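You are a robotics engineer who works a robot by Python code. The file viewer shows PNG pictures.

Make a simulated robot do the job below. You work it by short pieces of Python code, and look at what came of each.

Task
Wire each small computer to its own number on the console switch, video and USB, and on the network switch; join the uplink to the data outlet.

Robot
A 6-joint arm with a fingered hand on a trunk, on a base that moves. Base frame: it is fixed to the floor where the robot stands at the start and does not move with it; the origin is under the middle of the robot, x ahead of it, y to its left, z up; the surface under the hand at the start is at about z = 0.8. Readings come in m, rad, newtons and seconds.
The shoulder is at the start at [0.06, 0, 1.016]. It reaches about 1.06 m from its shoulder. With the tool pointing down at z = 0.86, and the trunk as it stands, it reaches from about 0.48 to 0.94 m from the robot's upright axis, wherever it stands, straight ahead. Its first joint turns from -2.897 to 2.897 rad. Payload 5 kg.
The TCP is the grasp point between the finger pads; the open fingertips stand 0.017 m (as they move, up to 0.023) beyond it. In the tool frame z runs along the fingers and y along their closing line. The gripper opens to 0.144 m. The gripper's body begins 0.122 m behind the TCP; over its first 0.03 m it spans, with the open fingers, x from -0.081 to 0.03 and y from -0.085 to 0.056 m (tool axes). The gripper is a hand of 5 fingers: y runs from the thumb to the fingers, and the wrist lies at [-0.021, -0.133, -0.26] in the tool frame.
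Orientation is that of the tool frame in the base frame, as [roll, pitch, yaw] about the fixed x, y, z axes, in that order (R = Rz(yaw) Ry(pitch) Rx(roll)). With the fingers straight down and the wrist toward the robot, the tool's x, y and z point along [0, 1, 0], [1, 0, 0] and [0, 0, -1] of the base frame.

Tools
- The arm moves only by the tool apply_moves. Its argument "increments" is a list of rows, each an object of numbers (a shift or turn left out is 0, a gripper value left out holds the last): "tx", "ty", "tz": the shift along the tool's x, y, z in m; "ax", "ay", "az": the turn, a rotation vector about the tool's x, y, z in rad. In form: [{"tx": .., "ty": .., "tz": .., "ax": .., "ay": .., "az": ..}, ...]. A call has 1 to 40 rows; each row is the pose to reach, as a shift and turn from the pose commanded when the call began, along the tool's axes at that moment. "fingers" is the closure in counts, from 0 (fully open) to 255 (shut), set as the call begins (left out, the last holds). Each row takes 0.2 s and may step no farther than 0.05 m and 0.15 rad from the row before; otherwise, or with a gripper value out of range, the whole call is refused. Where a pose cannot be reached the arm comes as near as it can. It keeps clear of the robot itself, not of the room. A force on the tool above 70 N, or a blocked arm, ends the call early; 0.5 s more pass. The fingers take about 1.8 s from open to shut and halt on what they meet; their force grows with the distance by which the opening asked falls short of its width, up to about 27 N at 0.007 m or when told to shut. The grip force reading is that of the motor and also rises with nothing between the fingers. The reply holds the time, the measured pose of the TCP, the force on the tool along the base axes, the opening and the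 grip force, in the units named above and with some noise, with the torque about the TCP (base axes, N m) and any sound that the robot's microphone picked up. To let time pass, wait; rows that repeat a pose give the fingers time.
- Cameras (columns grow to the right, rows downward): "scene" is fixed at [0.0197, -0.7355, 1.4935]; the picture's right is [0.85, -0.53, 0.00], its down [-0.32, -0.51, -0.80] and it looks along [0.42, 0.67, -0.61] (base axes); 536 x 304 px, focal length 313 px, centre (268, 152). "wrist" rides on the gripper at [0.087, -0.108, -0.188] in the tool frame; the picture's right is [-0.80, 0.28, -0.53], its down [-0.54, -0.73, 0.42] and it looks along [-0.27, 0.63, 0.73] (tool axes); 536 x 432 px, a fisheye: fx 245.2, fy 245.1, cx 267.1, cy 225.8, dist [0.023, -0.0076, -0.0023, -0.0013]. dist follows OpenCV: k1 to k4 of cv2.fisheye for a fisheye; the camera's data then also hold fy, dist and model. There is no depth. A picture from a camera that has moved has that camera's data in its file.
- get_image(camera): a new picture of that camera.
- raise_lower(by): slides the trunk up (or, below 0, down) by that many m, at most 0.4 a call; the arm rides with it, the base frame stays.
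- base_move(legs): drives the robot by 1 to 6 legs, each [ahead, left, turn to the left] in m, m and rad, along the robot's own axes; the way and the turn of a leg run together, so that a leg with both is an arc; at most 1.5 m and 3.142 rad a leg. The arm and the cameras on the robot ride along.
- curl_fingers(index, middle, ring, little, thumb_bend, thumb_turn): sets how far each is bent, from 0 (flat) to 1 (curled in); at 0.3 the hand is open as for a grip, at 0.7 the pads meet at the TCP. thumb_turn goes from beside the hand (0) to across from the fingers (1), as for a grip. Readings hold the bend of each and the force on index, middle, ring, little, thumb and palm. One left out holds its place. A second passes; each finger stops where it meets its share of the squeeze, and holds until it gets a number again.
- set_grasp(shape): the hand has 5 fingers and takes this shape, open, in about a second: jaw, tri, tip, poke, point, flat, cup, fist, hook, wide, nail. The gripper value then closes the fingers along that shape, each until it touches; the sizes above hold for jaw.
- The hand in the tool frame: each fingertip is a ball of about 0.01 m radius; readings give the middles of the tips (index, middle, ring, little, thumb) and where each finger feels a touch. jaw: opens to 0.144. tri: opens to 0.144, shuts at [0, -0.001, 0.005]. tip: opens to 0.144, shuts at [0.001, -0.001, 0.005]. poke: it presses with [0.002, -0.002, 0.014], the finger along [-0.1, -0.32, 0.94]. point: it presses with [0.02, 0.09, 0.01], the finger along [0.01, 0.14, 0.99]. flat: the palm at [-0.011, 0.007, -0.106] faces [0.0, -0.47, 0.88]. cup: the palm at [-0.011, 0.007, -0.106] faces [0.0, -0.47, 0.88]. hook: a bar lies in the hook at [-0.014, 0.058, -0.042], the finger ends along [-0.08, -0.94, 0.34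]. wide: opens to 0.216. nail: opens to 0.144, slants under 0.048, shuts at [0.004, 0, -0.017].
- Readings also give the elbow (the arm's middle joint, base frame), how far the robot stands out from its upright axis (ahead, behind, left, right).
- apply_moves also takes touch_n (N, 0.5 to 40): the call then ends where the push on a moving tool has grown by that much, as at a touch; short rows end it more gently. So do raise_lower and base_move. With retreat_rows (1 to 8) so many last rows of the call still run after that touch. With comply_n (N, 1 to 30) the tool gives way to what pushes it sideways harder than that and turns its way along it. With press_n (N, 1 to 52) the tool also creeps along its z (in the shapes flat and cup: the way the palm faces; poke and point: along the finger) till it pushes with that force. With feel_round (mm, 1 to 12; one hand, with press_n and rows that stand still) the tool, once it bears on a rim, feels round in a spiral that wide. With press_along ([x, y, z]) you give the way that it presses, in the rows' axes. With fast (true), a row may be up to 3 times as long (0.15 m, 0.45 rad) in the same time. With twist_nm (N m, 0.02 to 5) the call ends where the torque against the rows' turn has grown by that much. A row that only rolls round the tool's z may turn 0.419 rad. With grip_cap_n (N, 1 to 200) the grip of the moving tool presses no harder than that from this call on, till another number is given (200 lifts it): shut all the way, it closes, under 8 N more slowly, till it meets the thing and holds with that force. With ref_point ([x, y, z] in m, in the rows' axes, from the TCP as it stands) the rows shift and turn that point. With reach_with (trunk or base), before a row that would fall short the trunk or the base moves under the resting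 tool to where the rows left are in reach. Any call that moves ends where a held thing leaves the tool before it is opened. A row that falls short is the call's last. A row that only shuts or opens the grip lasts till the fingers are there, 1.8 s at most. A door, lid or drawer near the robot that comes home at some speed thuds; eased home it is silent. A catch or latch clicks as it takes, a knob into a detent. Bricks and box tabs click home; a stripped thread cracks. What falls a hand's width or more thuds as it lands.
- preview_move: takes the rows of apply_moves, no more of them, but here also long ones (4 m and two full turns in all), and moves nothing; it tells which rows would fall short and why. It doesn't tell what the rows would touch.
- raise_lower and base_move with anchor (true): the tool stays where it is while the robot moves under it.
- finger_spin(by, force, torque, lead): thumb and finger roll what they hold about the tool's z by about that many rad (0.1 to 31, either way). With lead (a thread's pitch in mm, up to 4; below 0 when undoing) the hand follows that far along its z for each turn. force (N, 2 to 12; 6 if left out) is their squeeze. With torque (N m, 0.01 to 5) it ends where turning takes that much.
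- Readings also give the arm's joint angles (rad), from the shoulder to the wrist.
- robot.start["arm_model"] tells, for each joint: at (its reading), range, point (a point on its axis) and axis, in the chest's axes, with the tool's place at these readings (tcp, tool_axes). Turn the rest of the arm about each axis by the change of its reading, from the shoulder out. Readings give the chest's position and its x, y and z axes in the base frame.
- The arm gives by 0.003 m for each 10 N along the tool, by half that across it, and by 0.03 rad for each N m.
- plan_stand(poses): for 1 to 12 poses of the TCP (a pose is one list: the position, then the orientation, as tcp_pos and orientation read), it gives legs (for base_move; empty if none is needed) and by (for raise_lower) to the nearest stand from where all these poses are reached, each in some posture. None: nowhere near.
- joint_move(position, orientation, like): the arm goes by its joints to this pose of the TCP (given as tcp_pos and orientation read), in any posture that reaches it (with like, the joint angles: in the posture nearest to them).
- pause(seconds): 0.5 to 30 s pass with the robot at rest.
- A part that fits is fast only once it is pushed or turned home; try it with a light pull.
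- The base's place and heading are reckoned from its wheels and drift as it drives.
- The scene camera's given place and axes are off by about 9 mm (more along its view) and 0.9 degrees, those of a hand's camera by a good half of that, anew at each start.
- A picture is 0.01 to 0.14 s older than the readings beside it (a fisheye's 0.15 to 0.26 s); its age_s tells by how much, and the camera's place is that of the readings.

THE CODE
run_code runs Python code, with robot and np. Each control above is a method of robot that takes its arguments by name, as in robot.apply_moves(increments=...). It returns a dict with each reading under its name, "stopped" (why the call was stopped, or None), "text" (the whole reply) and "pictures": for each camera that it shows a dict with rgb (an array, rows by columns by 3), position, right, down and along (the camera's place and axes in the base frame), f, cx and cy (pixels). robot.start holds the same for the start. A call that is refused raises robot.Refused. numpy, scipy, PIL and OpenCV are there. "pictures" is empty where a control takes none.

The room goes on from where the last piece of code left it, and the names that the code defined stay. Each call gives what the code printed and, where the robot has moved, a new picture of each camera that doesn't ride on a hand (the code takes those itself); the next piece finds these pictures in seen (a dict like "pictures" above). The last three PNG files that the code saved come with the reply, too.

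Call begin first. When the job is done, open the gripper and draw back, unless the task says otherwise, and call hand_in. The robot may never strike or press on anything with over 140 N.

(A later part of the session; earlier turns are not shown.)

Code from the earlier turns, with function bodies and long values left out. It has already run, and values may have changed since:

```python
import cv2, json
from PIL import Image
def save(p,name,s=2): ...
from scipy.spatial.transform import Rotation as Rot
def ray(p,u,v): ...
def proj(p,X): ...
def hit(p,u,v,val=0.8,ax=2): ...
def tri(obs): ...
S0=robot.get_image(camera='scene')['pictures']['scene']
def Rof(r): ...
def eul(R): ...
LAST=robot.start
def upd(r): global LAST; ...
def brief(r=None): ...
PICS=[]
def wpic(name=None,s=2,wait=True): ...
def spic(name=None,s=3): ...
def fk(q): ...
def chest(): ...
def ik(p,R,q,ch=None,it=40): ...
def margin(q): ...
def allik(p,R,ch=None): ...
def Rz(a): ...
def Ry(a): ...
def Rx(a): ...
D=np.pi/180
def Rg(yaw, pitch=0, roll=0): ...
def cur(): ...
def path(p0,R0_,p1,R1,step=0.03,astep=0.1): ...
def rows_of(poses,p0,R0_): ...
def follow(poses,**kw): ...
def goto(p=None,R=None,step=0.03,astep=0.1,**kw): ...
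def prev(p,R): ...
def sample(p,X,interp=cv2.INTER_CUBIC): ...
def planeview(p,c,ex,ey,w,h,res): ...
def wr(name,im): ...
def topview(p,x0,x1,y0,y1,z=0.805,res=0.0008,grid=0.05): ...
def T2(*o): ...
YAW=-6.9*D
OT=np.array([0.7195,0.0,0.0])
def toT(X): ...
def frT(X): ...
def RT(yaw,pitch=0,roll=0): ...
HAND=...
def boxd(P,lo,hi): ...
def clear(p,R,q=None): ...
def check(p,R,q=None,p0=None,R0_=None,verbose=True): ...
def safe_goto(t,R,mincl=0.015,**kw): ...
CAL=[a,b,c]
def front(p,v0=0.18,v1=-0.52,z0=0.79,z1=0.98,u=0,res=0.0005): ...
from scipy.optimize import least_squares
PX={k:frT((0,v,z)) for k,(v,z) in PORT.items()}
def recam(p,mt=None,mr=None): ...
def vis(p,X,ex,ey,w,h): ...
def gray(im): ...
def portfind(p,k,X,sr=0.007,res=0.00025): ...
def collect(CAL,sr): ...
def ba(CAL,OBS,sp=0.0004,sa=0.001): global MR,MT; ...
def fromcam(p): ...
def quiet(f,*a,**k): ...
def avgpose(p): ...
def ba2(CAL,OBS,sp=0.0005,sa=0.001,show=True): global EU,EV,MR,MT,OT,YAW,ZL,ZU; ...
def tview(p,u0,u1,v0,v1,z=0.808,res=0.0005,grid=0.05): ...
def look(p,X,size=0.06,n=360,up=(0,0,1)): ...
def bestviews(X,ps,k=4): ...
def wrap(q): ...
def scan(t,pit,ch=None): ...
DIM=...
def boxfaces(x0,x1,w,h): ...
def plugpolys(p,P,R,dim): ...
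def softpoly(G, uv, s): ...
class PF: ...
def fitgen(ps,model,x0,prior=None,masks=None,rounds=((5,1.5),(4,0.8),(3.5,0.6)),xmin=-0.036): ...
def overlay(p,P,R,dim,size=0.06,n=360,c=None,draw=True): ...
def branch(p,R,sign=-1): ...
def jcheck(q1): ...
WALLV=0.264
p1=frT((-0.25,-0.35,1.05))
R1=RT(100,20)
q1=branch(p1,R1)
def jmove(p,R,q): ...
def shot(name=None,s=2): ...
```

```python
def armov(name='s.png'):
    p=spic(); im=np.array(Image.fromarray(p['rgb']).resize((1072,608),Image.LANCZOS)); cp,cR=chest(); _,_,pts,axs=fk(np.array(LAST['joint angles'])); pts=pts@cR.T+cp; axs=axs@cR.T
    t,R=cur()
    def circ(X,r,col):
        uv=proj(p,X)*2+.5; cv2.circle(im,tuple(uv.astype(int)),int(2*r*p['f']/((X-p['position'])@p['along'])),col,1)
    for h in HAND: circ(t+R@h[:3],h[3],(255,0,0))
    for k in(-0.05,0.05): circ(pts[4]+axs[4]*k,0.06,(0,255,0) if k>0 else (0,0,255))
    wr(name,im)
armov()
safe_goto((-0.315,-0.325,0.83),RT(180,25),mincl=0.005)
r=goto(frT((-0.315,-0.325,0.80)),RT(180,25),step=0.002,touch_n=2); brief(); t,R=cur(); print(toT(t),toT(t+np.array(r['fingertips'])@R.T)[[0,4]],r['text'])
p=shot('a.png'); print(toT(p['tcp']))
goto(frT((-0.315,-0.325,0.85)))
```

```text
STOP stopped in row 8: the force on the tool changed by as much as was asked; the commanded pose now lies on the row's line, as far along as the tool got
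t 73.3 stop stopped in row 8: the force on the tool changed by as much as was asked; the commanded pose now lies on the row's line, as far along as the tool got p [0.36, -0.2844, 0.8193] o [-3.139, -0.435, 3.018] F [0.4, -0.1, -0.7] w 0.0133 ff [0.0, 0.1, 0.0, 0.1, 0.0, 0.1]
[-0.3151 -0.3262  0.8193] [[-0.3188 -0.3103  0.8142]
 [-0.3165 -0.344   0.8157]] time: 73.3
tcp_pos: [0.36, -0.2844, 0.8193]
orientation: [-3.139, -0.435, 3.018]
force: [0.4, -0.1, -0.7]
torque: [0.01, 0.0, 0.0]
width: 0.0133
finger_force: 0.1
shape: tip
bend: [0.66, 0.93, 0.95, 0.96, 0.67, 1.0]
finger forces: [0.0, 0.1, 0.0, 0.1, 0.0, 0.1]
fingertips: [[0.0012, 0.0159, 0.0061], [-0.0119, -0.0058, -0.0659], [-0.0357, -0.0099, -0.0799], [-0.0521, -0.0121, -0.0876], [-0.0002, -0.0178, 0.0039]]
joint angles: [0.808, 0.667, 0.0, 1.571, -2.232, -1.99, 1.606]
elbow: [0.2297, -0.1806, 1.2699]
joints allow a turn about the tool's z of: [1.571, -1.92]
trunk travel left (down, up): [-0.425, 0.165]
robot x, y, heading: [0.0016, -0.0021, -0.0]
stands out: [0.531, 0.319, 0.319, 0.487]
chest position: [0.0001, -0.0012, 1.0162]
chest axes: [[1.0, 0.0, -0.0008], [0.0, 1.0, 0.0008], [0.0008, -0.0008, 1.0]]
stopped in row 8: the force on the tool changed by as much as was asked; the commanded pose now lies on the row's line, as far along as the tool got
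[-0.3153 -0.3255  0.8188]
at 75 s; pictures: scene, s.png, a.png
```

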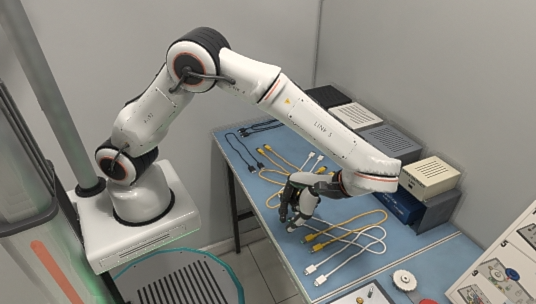

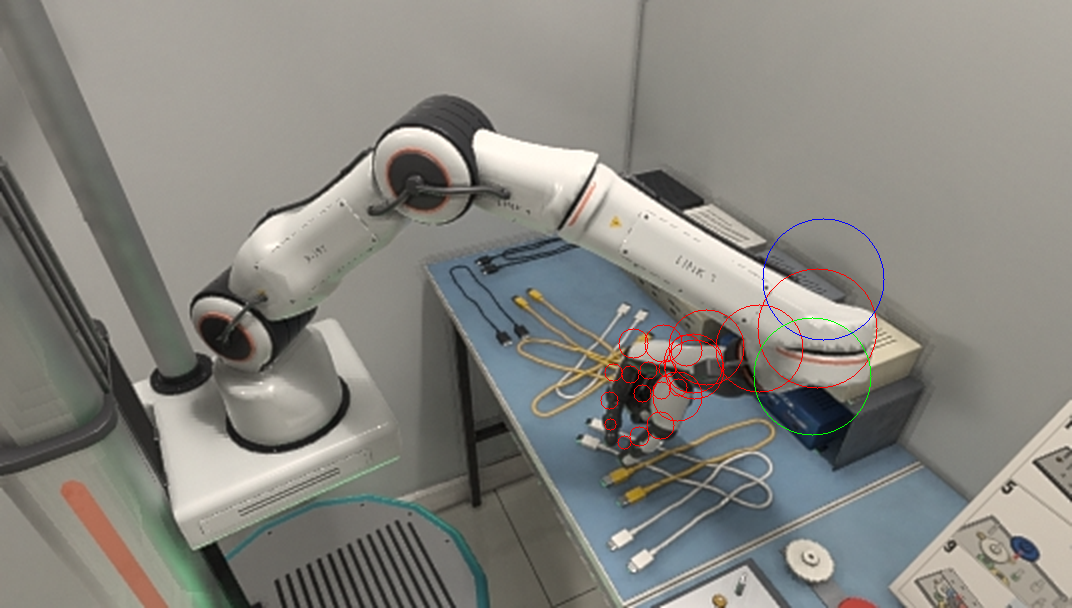

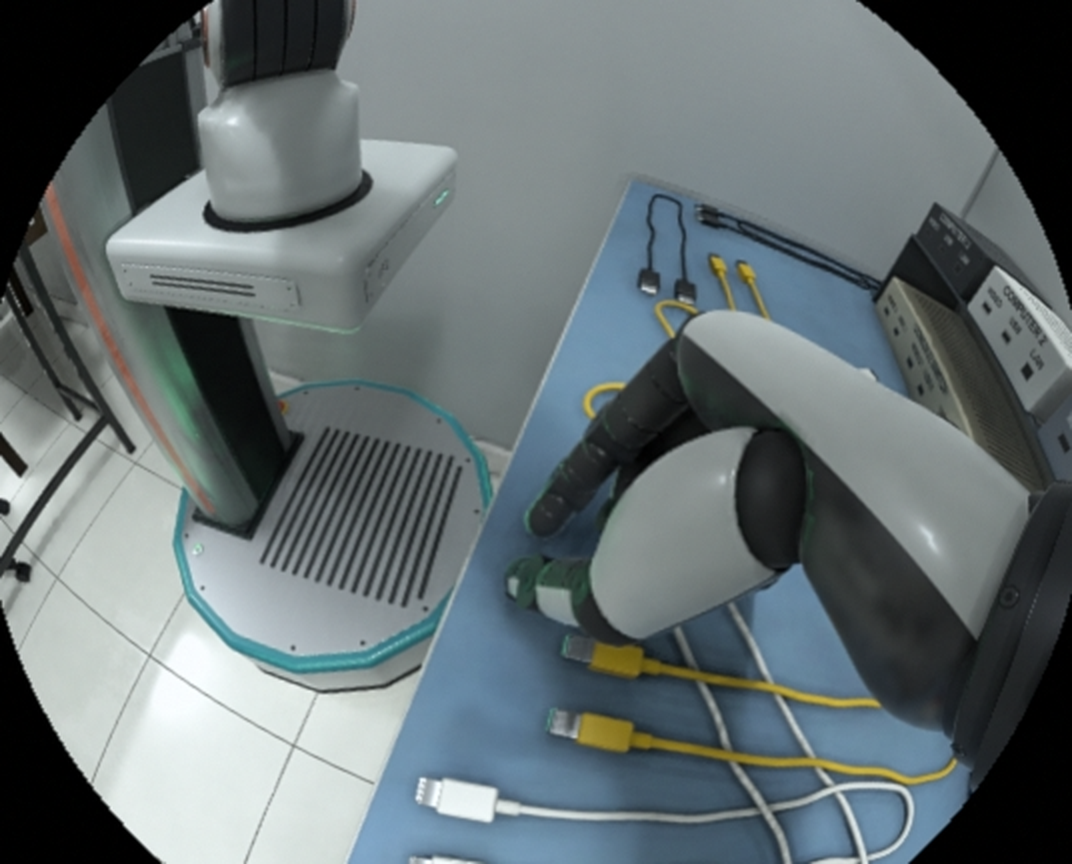

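```python
def rel(d,rv=None,n=1,hold=0,**kw):
    # shift d given in the bench frame, from the commanded pose
    p0,R0_=cur(); d=Rz(YAW)@np.array(d,float); rv=np.zeros(3) if rv is None else Rz(YAW)@np.array(rv,float)
    poses=[(p0+d*k/n,Rot.from_rotvec(rv*k/n).as_matrix()@R0_) for k in range(1,n+1)]; poses+=[poses[-1]]*hold
    return upd(robot.apply_moves(increments=rows_of(poses,p0,R0_),**kw))
def FT(r=None):
    r=r or LAST; return np.array(r.get('mean force') or r['force'])@Rz(YAW)
goto(frT((-0.315,-0.325,0.822)),step=0.01)
for i in range(9):
    r=rel((0,0,-0.001),hold=3); t,R=cur(); pc=robot.get_image(camera='wrist')['pictures']['wrist']; pc['tcp']=t;pc['R']=R; fromcam(pc)
    print(toT(t),toT(pc['tcp']),FT(),r['finger forces'],toT(t+np.array(r['fingertips'])@R.T)[[0,4],2],[k for k in r if 'touch' in k])
    if FT()[2]>7: break
print(r['text']); goto(frT((-0.315,-0.325,0.85)))
```

```text
[-0.3166 -0.3261  0.8211] [-0.3162 -0.3237  0.8213] [-0.0396 -0.0856 -0.05  ] [0.1, 0.0, 0.0, 0.0, 0.0, 0.1] [0.8161 0.8175] []
[-0.3178 -0.3237  0.8193] [-0.316  -0.3248  0.8195] [-0.3596 -0.1862 -0.38  ] [0.1, 0.0, 0.0, 0.0, 0.0, 0.0] [0.8143 0.8157] []
[-0.3146 -0.3235  0.8201] [-0.3177 -0.3246  0.819 ] [ 0.4478 -0.1151  0.23  ] [0.0, 0.0, 0.0, 0.0, 0.0, 0.1] [0.8151 0.8165] []
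[-0.317  -0.3244  0.8182] [-0.3165 -0.3222  0.8186] [-0.1972 -0.1155  1.2   ] [0.0, 0.0, 0.0, 0.0, 1.0, 0.1] [0.8131 0.8146] ['touch']
[-0.3169 -0.3246  0.8178] [-0.3165 -0.3224  0.8183] [0.5035 0.164  1.98  ] [0.1, 0.0, 0.0, 0.0, 2.3, 0.1] [0.8127 0.8142] ['touch']
[-0.3167 -0.3247  0.8177] [-0.3159 -0.3241  0.8183] [0.6436 0.2521 4.4   ] [0.0, 0.0, 0.0, 0.0, 5.3, 0.0] [0.8126 0.8141] ['touch']
[-0.3151 -0.3242  0.8181] [-0.3166 -0.3239  0.8171] [0.213  0.5508 8.18  ] [0.0, 0.0, 0.0, 0.0, 8.5, 0.0] [0.813  0.8141] ['touch']
time: 81.8
tcp_pos: [0.3602, -0.2824, 0.8181]
orientation: [-3.135, -0.437, 3.018]
force: [-0.3, 0.9, 8.6]
mean force: [0.28, 0.52, 8.18]
torque: [-0.14, 0.01, -0.01]
width: 0.013
finger_force: 0.1
shape: tip
bend: [0.66, 0.93, 0.95, 0.96, 0.67, 1.0]
finger forces: [0.0, 0.0, 0.0, 0.0, 8.5, 0.0]
fingertips: [[0.0012, 0.0159, 0.0061], [-0.0119, -0.0058, -0.0659], [-0.0357, -0.0099, -0.0799], [-0.0521, -0.0121, -0.0876], [0.0011, -0.0181, 0.0051]]
touch: [-, -, -, -, [-0.008, -0.0198, 0.0167]]
joint angles: [0.806, 0.663, 0.0, 1.58, -2.239, -1.979, 1.602]
elbow: [0.233, -0.1806, 1.2724]
joints allow a turn about the tool's z of: [1.571, -1.92]
trunk travel left (down, up): [-0.425, 0.165]
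robot x, y, heading: [0.0016, -0.0021, -0.0]
stands out: [0.53, 0.319, 0.319, 0.485]
chest position: [-0.0001, -0.0009, 1.0163]
chest axes: [[1.0, 0.0, -0.0006], [0.0, 1.0, 0.0005], [0.0006, -0.0005, 1.0]]
at 83 s; pictures: scene
```

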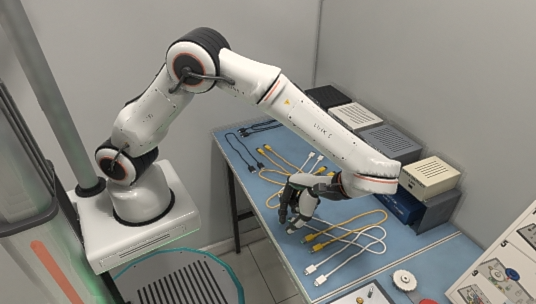

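```python
CMD=[np.array(frT((-0.315,-0.325,0.85))),RT(180,25)]
cs=S0['position'];al=S0['along']
for dist in (0.17,):
  for yaw,pit in [(-120,20),(-120,35),(150,0),(150,-20),(120,0),(180,20),(-150,30),(60,-30),(90,-30)]:
    p=cs+al*dist; R=Rg(yaw*D,pit*D); print(yaw,pit,'view dir in tool',R.T@al,'wrist',p+R@[-0.021,-0.133,-0.26],[(np.round(q,2),round(margin(q),2)) for q in allik(p,R) if q[3]>0])
```

```text
-120 20 view dir in tool [-0.9543 -0.0284  0.2975] wrist [ 0.261  -0.5933  1.6276] []
-120 35 view dir in tool [-0.9988 -0.0284  0.0404] wrist [ 0.2898 -0.5433  1.5914] []
150 0 view dir in tool [-0.0284  0.795   0.606 ] wrist [ 0.0431 -0.7466  1.6505] []
150 -20 view dir in tool [0.1806 0.795  0.5792] wrist [-0.035  -0.7015  1.642 ] []
120 0 view dir in tool [0.3729 0.7027 0.606 ] wrist [-0.0132 -0.7056  1.6505] []
180 20 view dir in tool [-0.6039  0.6743  0.4251] wrist [ 0.2001 -0.7539  1.6276] []
-150 30 view dir in tool [-0.9116  0.3729  0.1735] wrist [ 0.2863 -0.662   1.6051] []
60 -30 view dir in tool [0.9915 0.0284 0.1273] wrist [ 0.0322 -0.4575  1.6261] [(array([ 1.63,  0.4 ,  0.  ,  0.45, -0.24,  1.89, -1.76]), np.float64(0.41)), (array([ 1.63,  0.4 ,  0.  ,  0.45, -2.17, -1.89,  2.6 ]), np.float64(0.41))]
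90 -30 view dir in tool [0.887  0.4221 0.1877] wrist [-0.0415 -0.5091  1.6261] []
at 83 s; pictures: none, as the robot has not moved
```

```python
safe_goto((-0.25,-0.35,1.1),RT(100,20))
p=cs+al*0.25; R=Rg(60*D,-25*D); q,m,j,e,cl=check(p,R); print(prev(p,R)[:200])
if m>0.05 and j<0.3:
    brief(goto(p,R)); p=cs+al*0.17; R=Rg(60*D,-35*D); check(p,R); brief(goto(p,R))
    HP=[]
    for sh,c_ in [('tip',225),('nail',225)]:
        upd(robot.set_grasp(shape=sh)); upd(robot.apply_moves(increments=[{}],fingers=c_)); upd(robot.pause(seconds=0.5)); s=spic(); s['L']=LAST; HP.append(s); print(LAST['width'],LAST['fingertips'],LAST['bend'])
    wr('a.png',cv2.resize(np.vstack([s['rgb'][:260,68:468] for s in HP]),None,fx=2.5,fy=2.5,interpolation=cv2.INTER_CUBIC))
```

```text
q [ 1.58  0.1   0.    1.   -2.27 -1.65  2.49] margin 0.41 jump 0.03 err 0.0000 {'table': 0.294, 'dev': 0.259, 'wall': 0.303, 'back': 0.322}
every row is in reach
fingertips at the last pose, as now bent (base frame): [[0.142, -0.577, 1.336], [0.132, -0.55, 1.407], [0.121, -0.562, 1.429], [0.114, -0.57, 1.444], [0.112, -0.56, 1.339]]
t 90.2 stop None p [0.1271, -0.5675, 1.3419] o [-3.14, 0.438, 1.057] F [0.0, 0.1, -0.3] w 0.0142 ff [0.0, 0.1, 0.0, 0.0, 0.1, 0.0]
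q [ 1.61  0.25  0.    0.7  -2.31 -1.66  2.42] margin 0.53 jump 0.05 err 0.0000 {'table': 0.467, 'dev': 0.625, 'wall': 0.349, 'back': 0.566}
t 91.4 stop None p [0.0918, -0.6196, 1.3901] o [3.141, 0.605, 1.044] F [-0.5, -0.4, 0.1] w 0.0142 ff [0.0, 0.0, 0.0, 0.0, 0.1, 0.0]
0.0174 [[0.0014, 0.0175, 0.0061], [-0.0113, -0.0052, -0.0667], [-0.0349, -0.0097, -0.0793], [-0.0521, -0.0121, -0.0876], [-0.0012, -0.0205, 0.005]] [0.65, 0.93, 0.95, 0.96, 0.65, 1.0]
0.0163 [[0.0036, 0.0191, -0.0159], [-0.012, -0.0057, -0.0666], [-0.0346, -0.0102, -0.0792], [-0.0521, -0.0121, -0.0876], [0.0036, -0.0194, -0.0176]] [0.73, 0.93, 0.95, 0.96, 0.5, 1.0]
at 101 s; pictures: scene, a.png
```

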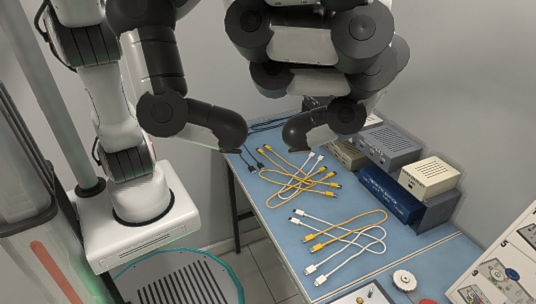

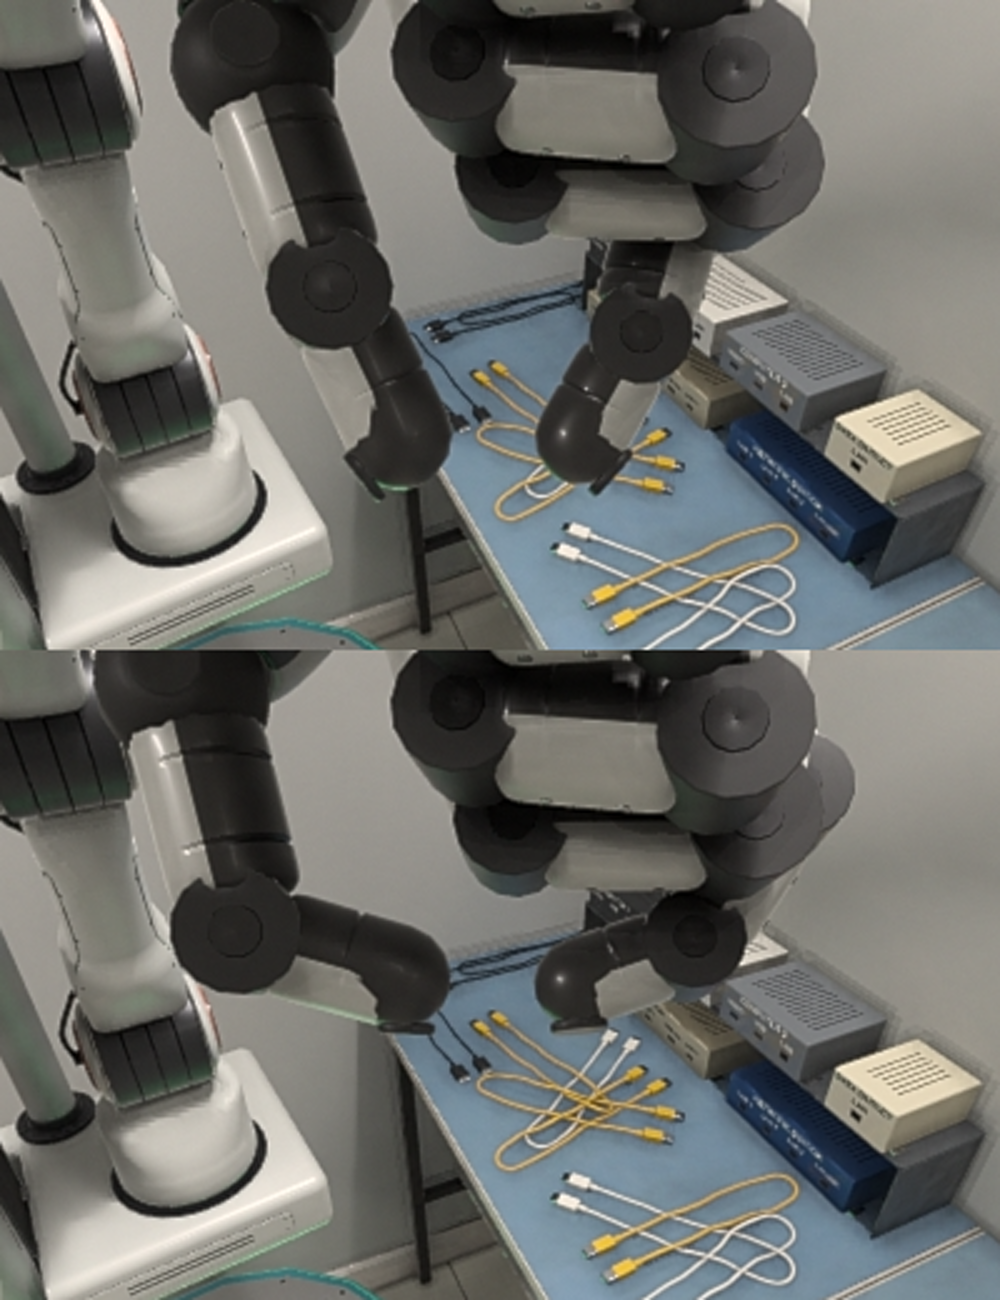

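```python
class KF: pass
K=KF()
def kreset():
    K.p=np.array(LAST['tcp_pos']);K.R=Rof(LAST);K.P=np.diag([1e-3]*3+[2.5e-3]*3)**2
def skew(v): return np.array([[0,-v[2],v[1]],[v[2],0,-v[0]],[-v[1],v[0],0]])
def kmeas(p,R):
    y=np.r_[np.array(p)-K.p,Rot.from_matrix(R@K.R.T).as_rotvec()]; N=np.diag([9e-4,9e-4,6e-4]+[1.8e-3]*3)**2
    if np.linalg.norm(y[:3])>0.0045 or np.linalg.norm(y[3:])>0.015: K.P=K.P+np.outer(y,y); K.big=y
    G=K.P@np.linalg.inv(K.P+N); d=G@y; K.p=K.p+d[:3];K.R=Rot.from_rotvec(d[3:]).as_matrix()@K.R;K.P=(np.eye(6)-G)@K.P; return y
def cur(): return K.p.copy(),K.R.copy()
def send(poses,meas=True,**kw):
    p0,R0_=cur(); r=upd(robot.apply_moves(increments=rows_of(poses,p0,R0_),**kw)); p1,R1=poses[-1]
    A=np.eye(6);A[:3,3:]=-skew(p1-p0); L=np.linalg.norm(p1-p0)+0.2*np.linalg.norm(Rot.from_matrix(R1@R0_.T).as_rotvec())
    K.P=A@K.P@A.T+np.diag([1e-4]*3+[2e-4]*3)**2*(0.2+L/0.03); K.p=np.array(p1,float);K.R=R1
    if r['stopped'] or 'press_n' in kw or 'comply_n' in kw:
        if 'touch_n' in kw and 'press_n' not in kw and 'comply_n' not in kw and np.allclose(R1,R0_,atol=1e-3):
            d=(p1-p0)/max(np.linalg.norm(p1-p0),1e-9); K.p=p0+d*(d@(np.array(r['tcp_pos'])-p0)); K.P[:3,:3]+=np.outer(d,d)*1.5e-3**2
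        else: kreset()
    elif meas and L>2e-4 and np.linalg.norm(r.get('mean force') or r['force'])<3: K.y=kmeas(r['tcp_pos'],Rof(r))
    return r
def follow(poses,**kw):
    for i in range(0,len(poses),38):
        r=send(poses[i:i+38],**kw)
        if r['stopped']: print('STOP',r['stopped'][:150]); break
    return r
def goto(p=None,R=None,step=0.03,astep=0.1,hold=1,**kw):
    p0,R0_=cur(); p=p0 if p is None else np.array(p,float); R=R0_ if R is None else R
    ps=path(p0,R0_,p,R,step,astep); r=follow(ps+[ps[-1]]*hold,**kw)
    pe,Re=np.array(r['tcp_pos']),Rof(r); e=np.linalg.norm(pe-p); ae=np.linalg.norm(Rot.from_matrix(Re@R.T).as_rotvec())
    if not r['stopped'] and (e>0.005 or ae>0.03): print('off',pe-p,ae,r['text'][-200:])
    return r
def rel(d,rv=None,n=1,hold=0,**kw):
    p0,R0_=cur(); d=Rz(YAW)@np.array(d,float); rv=np.zeros(3) if rv is None else Rz(YAW)@np.array(rv,float)
    poses=[(p0+d*k/n,Rot.from_rotvec(rv*k/n).as_matrix()@R0_) for k in range(1,n+1)]; poses+=[poses[-1]]*hold
    return send(poses,**kw)
def shot(name=None,s=2,meas=True):
    p=wpic(name,s); fromcam(p); p['tcp_c']=p['tcp'];p['R_c']=p['R']; free=np.linalg.norm(FT())<2
    if meas and free: kmeas(p['tcp'],p['R'])
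    if free: p['tcp'],p['R']=cur()
    else: p['R']=Rot.from_matrix([p['R'],p['R_r']]).mean().as_matrix(); p['tcp']=(p['tcp']+p['tcp_r'])/2
    return recam(p)
def jmove(p,R,q):
    r=upd(robot.joint_move(position=[float(x) for x in p],orientation=eul(R),like=[float(x) for x in q])); kreset(); print(r['joint angles'],r['stopped']); return r
kreset()
upd(robot.set_grasp(shape='tip')); goto(cs+al*0.3,Rg(60*D,-20*D),fingers=200)
safe_goto((-0.25,-0.35,1.1),RT(100,20)); safe_goto((-0.12,-0.3,0.9),RT(110,0,-10))
def locate(p,prior=True):
    ob=collect([p],0.003); 
    def res(x):
        q=recam(dict(p,tcp=p['tcp']+x[:3],R=Rot.from_rotvec(x[3:]).as_matrix()@p['R']))
        return np.r_[np.ravel([proj(q,PX[o[1]])-o[2] for o in ob])/0.08,x[:3]/0.002,x[3:]/0.004]
    s=least_squares(res,np.zeros(6),x_scale=1e-3,loss='soft_l1'); return p['tcp']+s.x[:3],Rot.from_rotvec(s.x[3:]).as_matrix()@p['R'],len(ob)
t0,Rt0=frT((-0.12,-0.3,0.9)),RT(110,0,-10)
for d in [(0,0,0),(0.01,0,0),(-0.01,0,0),(0,0.01,0),(0,-0.01,0),(0,0,0.01),(0,0,-0.01),(0,0.002,0)]:
    pc,Rc=cur()
    if any(d): rel(d,meas=False); rel(-np.array(d),meas=False,hold=1)
    shot(meas=False); p=PICS[-1]; tv,Rv,n=locate(p)
    print(d,n,'vis',np.round((tv-t0)@Rz(YAW)*1e3,2),np.round(Rot.from_matrix(Rv@Rt0.T).as_rotvec()*1e3,1),'read',np.round((p['tcp_r']-t0)@Rz(YAW)*1e3,1),'cam',np.round((p['tcp_c']-t0)@Rz(YAW)*1e3,1),'K',np.round((K.p-t0)@Rz(YAW)*1e3,1))
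```

```text
(0, 0, 0) 10 vis [ 1.54 -0.16 -0.05] [-0.9  2.8  4.3] read [0.1 1.3 0.2] cam [ 1.3 -0.3  0.5] K [-0.3  0.6 -0.1]
(0.01, 0, 0) 11 vis [1.61 0.09 0.49] [-1.2  2.8  3.2] read [1.3 1.7 0.4] cam [1.3 0.4 0.1] K [-0.3  0.6 -0.1]
(-0.01, 0, 0) 9 vis [ 1.4  -0.55  0.49] [-1.3  2.7  1.4] read [1.2 0.6 0.7] cam [ 2.6 -0.8  0.6] K [-0.3  0.6 -0.1]
(0, 0.01, 0) 11 vis [ 1.98 -0.24  0.39] [-0.7  2.8  4.9] read [ 1.3 -0.5  0.7] cam [ 0.7 -0.3  0.8] K [-0.3  0.6 -0.1]
(0, -0.01, 0) 11 vis [1.63 0.15 0.98] [-1.5  3.3  2.5] read [2.  0.5 0.7] cam [ 1.2 -0.   1.1] K [-0.3  0.6 -0.1]
(0, 0, 0.01) 9 vis [2.06 0.01 1.07] [-1.1  2.8  3.7] read [2.5 0.2 1.9] cam [ 1.2 -0.   1.3] K [-0.3  0.6 -0.1]
(0, 0, -0.01) 11 vis [1.55 0.02 0.22] [-1.2  2.3  4.4] read [0.9 0.1 0.3] cam [0.6 0.  0.5] K [-0.3  0.6 -0.1]
(0, 0.002, 0) 11 vis [1.52 0.31 0.93] [-1.1  3.4  2.5] read [1.8 1.  1.8] cam [1.  0.2 1. ] K [-0.3  0.6 -0.1]
at 123 s; pictures: scene
```

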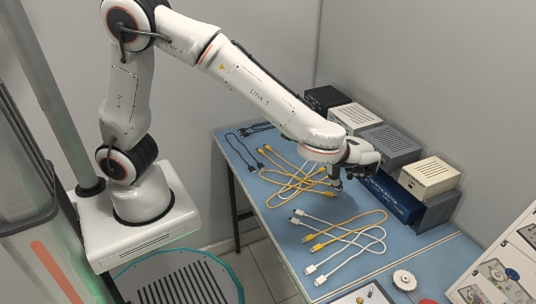

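```python
for k,v in (('C1V',0.115),('C1U',0.070),('C1L',0.025)): PX[k]=frT((0,v,toT(PX['C2V'])[2]))
_send=send
def send(poses,meas=True,**kw):
    p0,R0_=cur(); p1,R1=poses[-1]; L=np.linalg.norm(p1-p0)+0.2*np.linalg.norm(Rot.from_matrix(R1@R0_.T).as_rotvec())
    K.P=K.P+np.diag([3e-4]*3+[7e-4]*3)**2*min(L/0.02,10)
    return _send(poses,meas,**kw)
def settle(n=2):
    # small there-and-back moves draw fresh readings
    for i in range(n):
        rel((0,0,0.0015)); rel((0,0,-0.0015),hold=1)
def clear(p,R,q=None):
    P=toT(np.array(p)+HAND[:,:3]@R.T); r=HAND[:,3]
    if q is not None:
        cp,cR=chest(); _,_,pts,axs=fk(q); pts=toT(pts@cR.T+cp); a6=axs[4]@cR.T@Rz(YAW); ex=np.array([pts[2]+(pts[4]-pts[2])*k for k in (0,.3,.6,.8)]+[pts[4]+0.035*a6]); P=np.r_[P,ex]; r=np.r_[r,[0.08,0.06,0.06,0.06,0.058]]
    return dict(table=round((P[:,2]-0.8-r).min(),3),dev=round((boxd(P,(0,-0.48,0.8),(0.2,0.16,0.968))-r).min(),3),wall=round((WALLV-P[:,1]-r).min(),3),back=round((0.133-P[:,0]-r).min(),3))
def plan(V):
    q=None;p0=None;R0_=None
    for t,R in V:
        q=check(frT(t),R,q,p0,R0_)[0];p0=frT(t);R0_=R
V=[((-0.08,-0.3,0.9),RT(60,20)),((-0.06,-0.3,0.88),RT(20,45)),((-0.06,-0.42,0.88),RT(0,50)),((-0.06,-0.2,0.88),RT(0,50)),((-0.06,-0.03,0.88),RT(0,50)),((-0.07,-0.03,0.9),RT(40,30)),((-0.1,0,0.92),RT(90,0)),((-0.08,0.05,0.88),RT(140,-30)),((-0.06,0.1,0.86),RT(180,-45)),((-0.015,0.1,0.82),RT(180,-45))]
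plan(V)
```

```text
q [ 0.68  0.22  0.    1.99 -2.15 -0.45  2.61] margin 0.39 jump 0.09 err 0.0001 {'table': 0.084, 'dev': 0.029, 'wall': 0.328, 'back': 0.162}
q [ 0.55  0.21  0.    2.29  0.21 -0.38  1.04] margin 0.28 jump 0.21 err 0.0000 {'table': 0.067, 'dev': 0.03, 'wall': 0.313, 'back': 0.163}
q [ 0.62  0.33  0.    2.18  0.71 -0.52  0.84] margin 0.29 jump 0.07 err 0.0000 {'table': 0.068, 'dev': 0.042, 'wall': 0.316, 'back': 0.175}
q [ 0.08  0.23  0.    2.33  1.47 -0.84  0.67] margin 0.23 jump 0.05 err 0.0000 {'table': 0.068, 'dev': 0.047, 'wall': 0.262, 'back': 0.18}
q [-0.34  0.31  0.    2.2   1.96 -1.12  0.66] margin 0.23 jump 0.05 err 0.0000 {'table': 0.068, 'dev': 0.047, 'wall': 0.098, 'back': 0.18}
q [-0.03  0.05  0.    2.27  1.84 -0.37 -0.59] margin 0.26 jump 0.14 err 0.0000 {'table': 0.069, 'dev': 0.041, 'wall': 0.106, 'back': 0.174}
q [-0.02  0.04  0.    2.1   3.   -0.43 -2.68] margin -0.14 jump 0.12 err 0.0000 {'table': 0.088, 'dev': 0.031, 'wall': 0.147, 'back': 0.164}
q [-0.13  0.12  0.    2.19  3.88 -0.04 -4.65] margin -1.65 jump 0.42 err 0.0001 {'table': 0.067, 'dev': 0.034, 'wall': 0.121, 'back': 0.163}
q [ 0.01  0.26  0.    2.18  5.11 -0.67 -6.28] margin -3.28 jump 0.84 err 0.0001 {'table': 0.047, 'dev': 0.035, 'wall': 0.099, 'back': 0.166}
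q [ 0.02  0.44  0.    2.05  5.16 -0.69 -6.34] margin -3.34 jump 0.04 err 0.0000 {'table': 0.007, 'dev': 0.002, 'wall': 0.099, 'back': 0.135}
at 123 s; pictures: none, as the robot has not moved
```

```python
for t,R in V[:5]:
    r=safe_goto(t,R)
    if r is None or r['stopped']: break
    settle(2); shot(); CAL.append(PICS[-1])
for p in CAL[12:14]: pass
OBS=collect(CAL,0.004); print(len(OBS),np.bincount([o[0] for o in OBS])); ba2(CAL,OBS); print(YAW/D,OT)
p=recam(CAL[-1]); wr('a.png',np.vstack([front(recam(c_),z0=0.79,z1=0.98) for c_ in CAL[-3:]])); save(CAL[-2],'b.png')
```

```text
168 [ 9 15  5  6  9 14 11 14  9  5  8  3  7  4 12  8  6 12 11]
mount [ 0.0036 -0.0049  0.0016  0.0065 -0.0025  0.0096 -0.0009  0.0002  0.0005  0.0008] sd [0.0003 0.0003 0.0005 0.0006 0.0005 0.0008 0.0009 0.0004 0.0005 0.0005] du 5.72461412245027e-06 rms px 0.06754975480383779 cost 76.29053768069822
[[-0.6  0.1  0.1  0.1 -0.5 -0. ]
 [-0.9 -0.8 -0.4  0.3 -0.9  1.5]
 [ 0.5 -0.5 -0.3  0.4 -0.   0.5]
 [ 0.2  0.3 -0.3  0.3  0.5  0.9]
 [-0.2  0.   0.5  0.3  0.1  0.5]
 [ 0.2  0.2  1.1  0.2 -0.2  1.2]
 [-0.5  0.2 -0.2  1.1  0.1  1.4]
 [-0.1 -0.2 -0.1 -0.5 -0.5 -0.1]
 [ 0.4  0.5 -0.1 -0.1  0.   0.1]
 [ 0.5 -0.3  0.1 -0.6 -0.  -0.1]
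 [ 0.1  0.   0.3  0.2 -0.3 -1.4]
 [ 0.1 -0.3 -0.2  0.3  0.  -0.7]
 [-0.  -0.1 -0.4  0.2 -0.1 -0. ]
 [ 0.   0.2 -0.  -0.2 -0.3 -0.7]
 [-0.3  0.1  0.8 -0.1  0.2  0.7]
 [ 0.  -0.   0.2  0.3  0.4 -0.3]
 [-0.4 -0.  -0.   0.5  1.2 -0.3]
 [ 0.7  0.4 -0.1  1.   1.   0.7]
 [ 0.2 -0.1  0.1  0.6 -0.3 -0.9]]
C1V [0.     0.115  0.9315] 0
C1U [0.     0.07   0.9315] 0
C1L [0.     0.025  0.9315] 0
C2V [ 0.     -0.0498  0.9315] 14
C2U [ 0.     -0.0948  0.9315] 11
C2L [ 0.     -0.1399  0.9315] 13
C3V [ 0.     -0.2149  0.9315] 10
C3U [ 0.     -0.26    0.9315] 10
C3L [ 0.     -0.305   0.9315] 9
OUT [ 0.     -0.415   0.9315] 6
KV1 [0.     0.1    0.8193] 11
KU1 [-0.      0.0561  0.8193] 12
KV2 [ 0.     -0.0027  0.8193] 13
KU2 [-0.     -0.0468  0.8193] 15
KV3 [ 0.     -0.1058  0.8193] 11
KU3 [-0.     -0.1499  0.8193] 10
N1 [ 0.     -0.2628  0.8193] 7
N2 [-0.     -0.3087  0.8193] 8
N3 [-0.     -0.3548  0.8193] 4
UP [ 0.     -0.4067  0.8193] 4
-7.208237580136142 [0.7135 0.     0.    ]
at 148 s; pictures: scene, a.png, b.png
```

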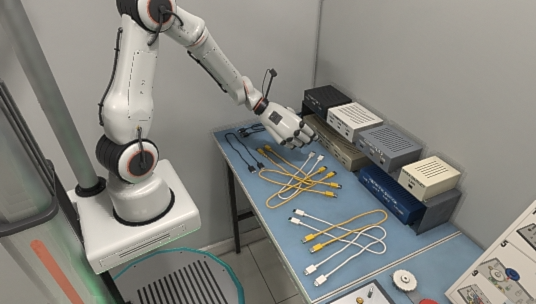

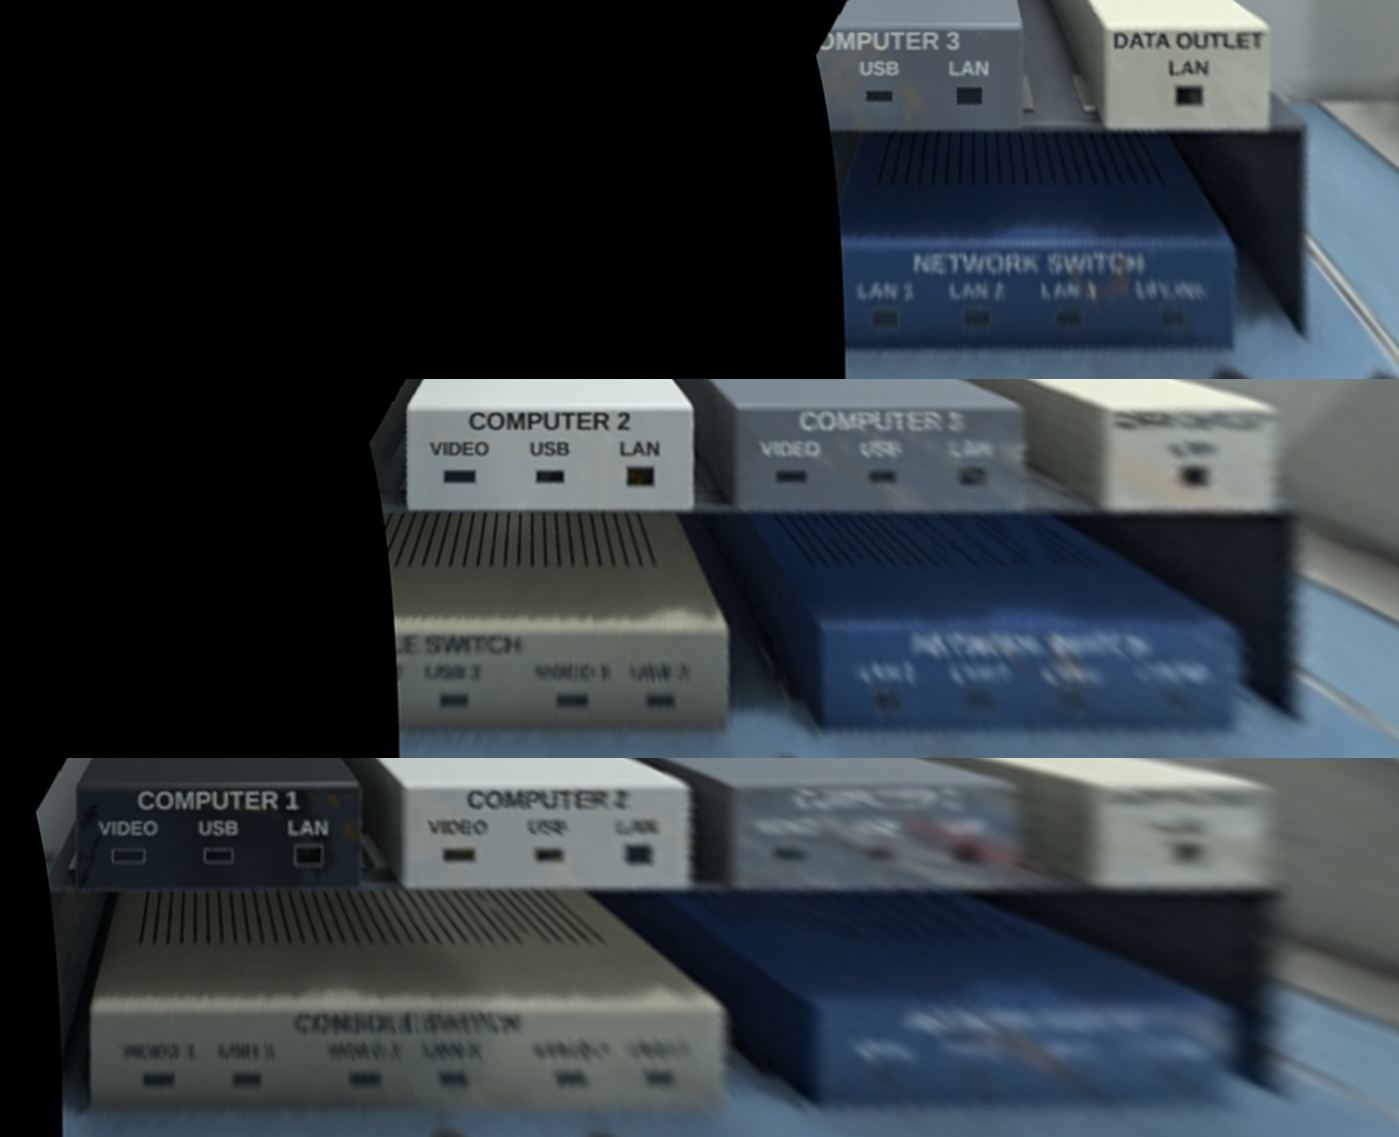

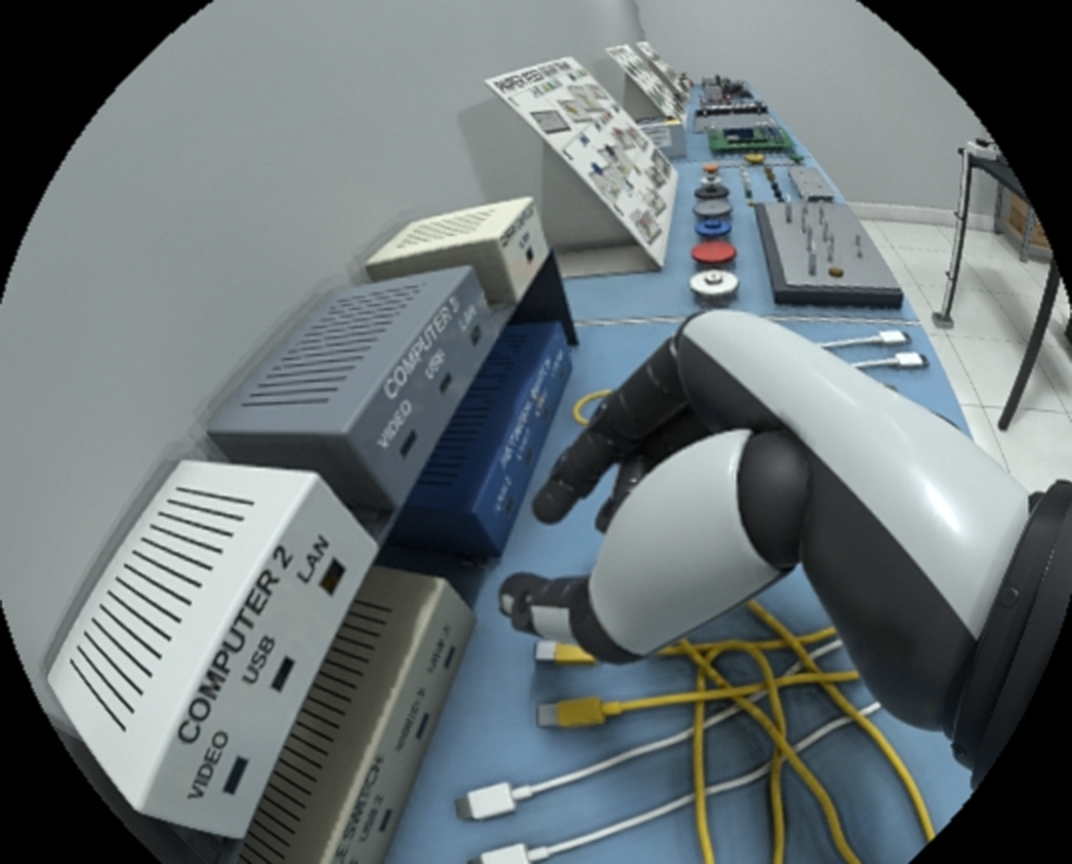

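```python
def fitflat(ps,typ,t,yaw,dims=False,z=0.8,masks=None):
    def model(x):
        dm=np.array(DIM[typ],float)
        if dims: dm[:4]+=x[3:7]/1e3
        return frT((t[0]+x[0]/1e3,t[1]+x[1]/1e3,z+dm[2]/2)),Rz(YAW+yaw*D+x[2]*0.04),dm
    x,c,sd=fitgen(ps,model,np.zeros(7 if dims else 3),prior=(lambda x:x[3:]/3) if dims else None,masks=masks); P,R,dm=model(x)
    return P,R,dm,yaw+x[2]*.04/D,np.round(c,2)
ims=[]
for typ,t,yaw in [('L',(-0.116,-0.257),-41.6),('L',(-0.279,-0.403),180),('U',(-0.045,-0.072),30),('V',(-0.259,-0.040),-87)]:
    X=frT((*t,0.806)); ps,ds=bestviews(X,CAL,5); ps=[recam(p) for p in ps]; print(ds)
    P,R,dm,y,c_=fitflat(ps,typ,t,yaw,True); print(typ,toT(P),y,dm*1000,c_); ims.append(np.hstack([overlay(p,P,R,dm,size=0.05,n=280) for p in ps]))
wr('a.png',np.vstack(ims))
```

```text
[0.248 0.278 0.279 0.288 0.298]
L [-0.1152 -0.2562  0.8051] -40.86974046424751 [22.5009 13.2444 10.1083 10.9927 11.7     8.    ] [0.28 0.12 0.4  0.1  0.14]
[0.239 0.284 0.328 0.366 0.389]
L [-0.2746 -0.4028  0.8055] 182.70902517576016 [22.7052 13.2983 10.9592 11.8607 11.7     8.    ] [0.18 0.13 0.11 0.14 0.35]
[0.283 0.298 0.321 0.33  0.335]
U [-0.0378 -0.0724  0.8039] 34.00837471285984 [23.4483 15.0745  7.7611  8.2511 12.      4.5   ] [0.17 0.12 0.11 0.1  0.11]
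[0.266 0.287 0.313 0.357 0.396]
V [-0.2592 -0.0402  0.8043] -85.7640282924402 [23.2348 17.6479  8.5665  7.6028 14.      4.5   ] [0.22 0.1  0.16 0.18 0.14]
at 148 s; pictures: a.png
```

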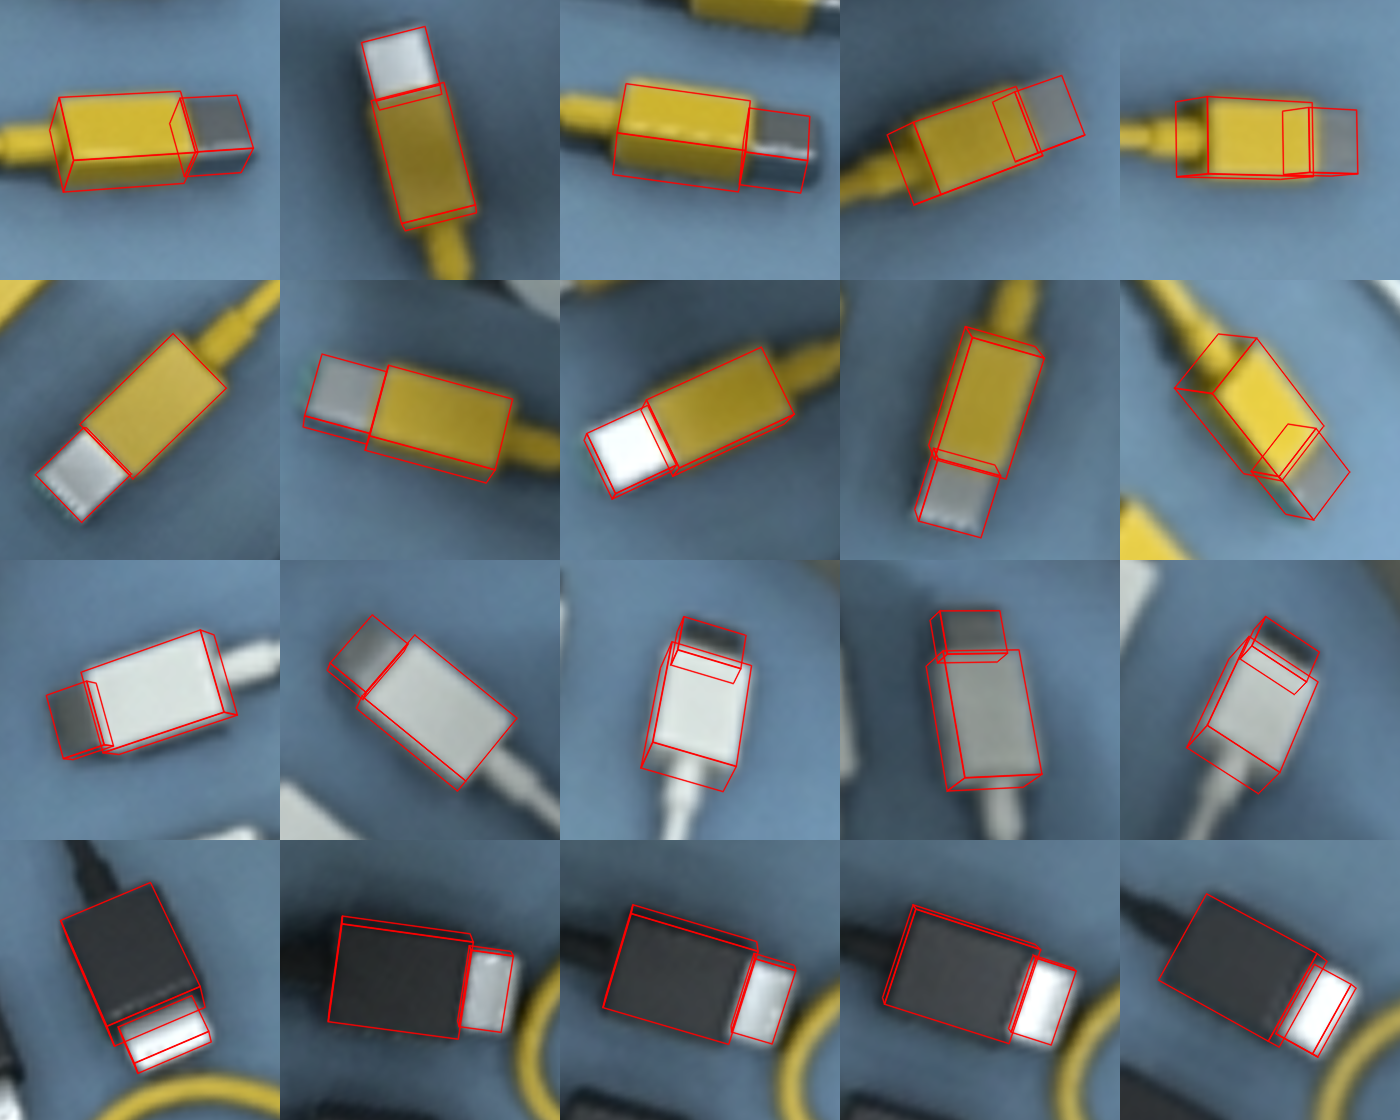

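```python
DIM={'L':[0.0235,0.014,0.0112,0.012,0.0117,0.008],'U':[0.0238,0.0157,0.008,0.009,0.012,0.0045],'V':[0.0238,0.0187,0.0093,0.0085,0.014,0.0045]}
PINCH=np.array([0.0003,-0.001,0.0045])
def cnt(w): return int(np.clip(round(255-w/0.000535),0,255))
def gpose(P,yaw,pit,back=0.015,h=0.0135,side=0,mir=False):
    R=RT(yaw+180,-pit) if mir else RT(yaw,pit); Rp=Rz(YAW+yaw*D); c=P+Rp@[-back,side,0]; c[2]=0.8+h
    return c-R@PINCH,R
plan([((-0.08,-0.3,0.9),RT(10,40)),((-0.1,-0.3,0.9),RT(50,35)),((-0.2,-0.38,0.9),RT(120,25)),((-0.26,-0.38,0.86),RT(182,20))])
for t,R in [((-0.08,-0.3,0.9),RT(10,40)),((-0.1,-0.3,0.9),RT(50,35)),((-0.2,-0.38,0.9),RT(120,25)),((-0.245,-0.385,0.85),RT(182,20))]:
    if safe_goto(t,R) is None: break
settle(1); p=shot('a.png'); P,R,dm,y,c_=fitflat([p],'L',(-0.2746,-0.4028),182); print(toT(P),y,c_); wr('b.png',overlay(p,P,R,dm,size=0.1,n=500))
```

```text
q [ 0.44  0.11  0.    2.29  1.23 -0.37  0.16] margin 0.22 jump 0.04 err 0.0000 {'table': 0.07, 'dev': 0.047, 'wall': 0.116, 'back': 0.18}
q [ 0.78  0.19  0.    2.15 -1.54 -0.52  2.25] margin 0.27 jump 0.36 err 0.0001 {'table': 0.087, 'dev': 0.064, 'wall': 0.291, 'back': 0.197}
q [ 1.    0.62  0.    1.42 -1.89 -1.74  2.2 ] margin 0.44 jump 0.06 err 0.0000 {'table': 0.086, 'dev': 0.066, 'wall': 0.333, 'back': 0.199}
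q [ 0.83  0.77  0.    1.26 -2.07 -2.24  1.71] margin 0.62 jump 0.04 err 0.0000 {'table': 0.046, 'dev': 0.106, 'wall': 0.443, 'back': 0.22}
[-0.2748 -0.403   0.8056] 182.83400679238682 [0.27]
at 161 s; pictures: scene, a.png, b.png
```

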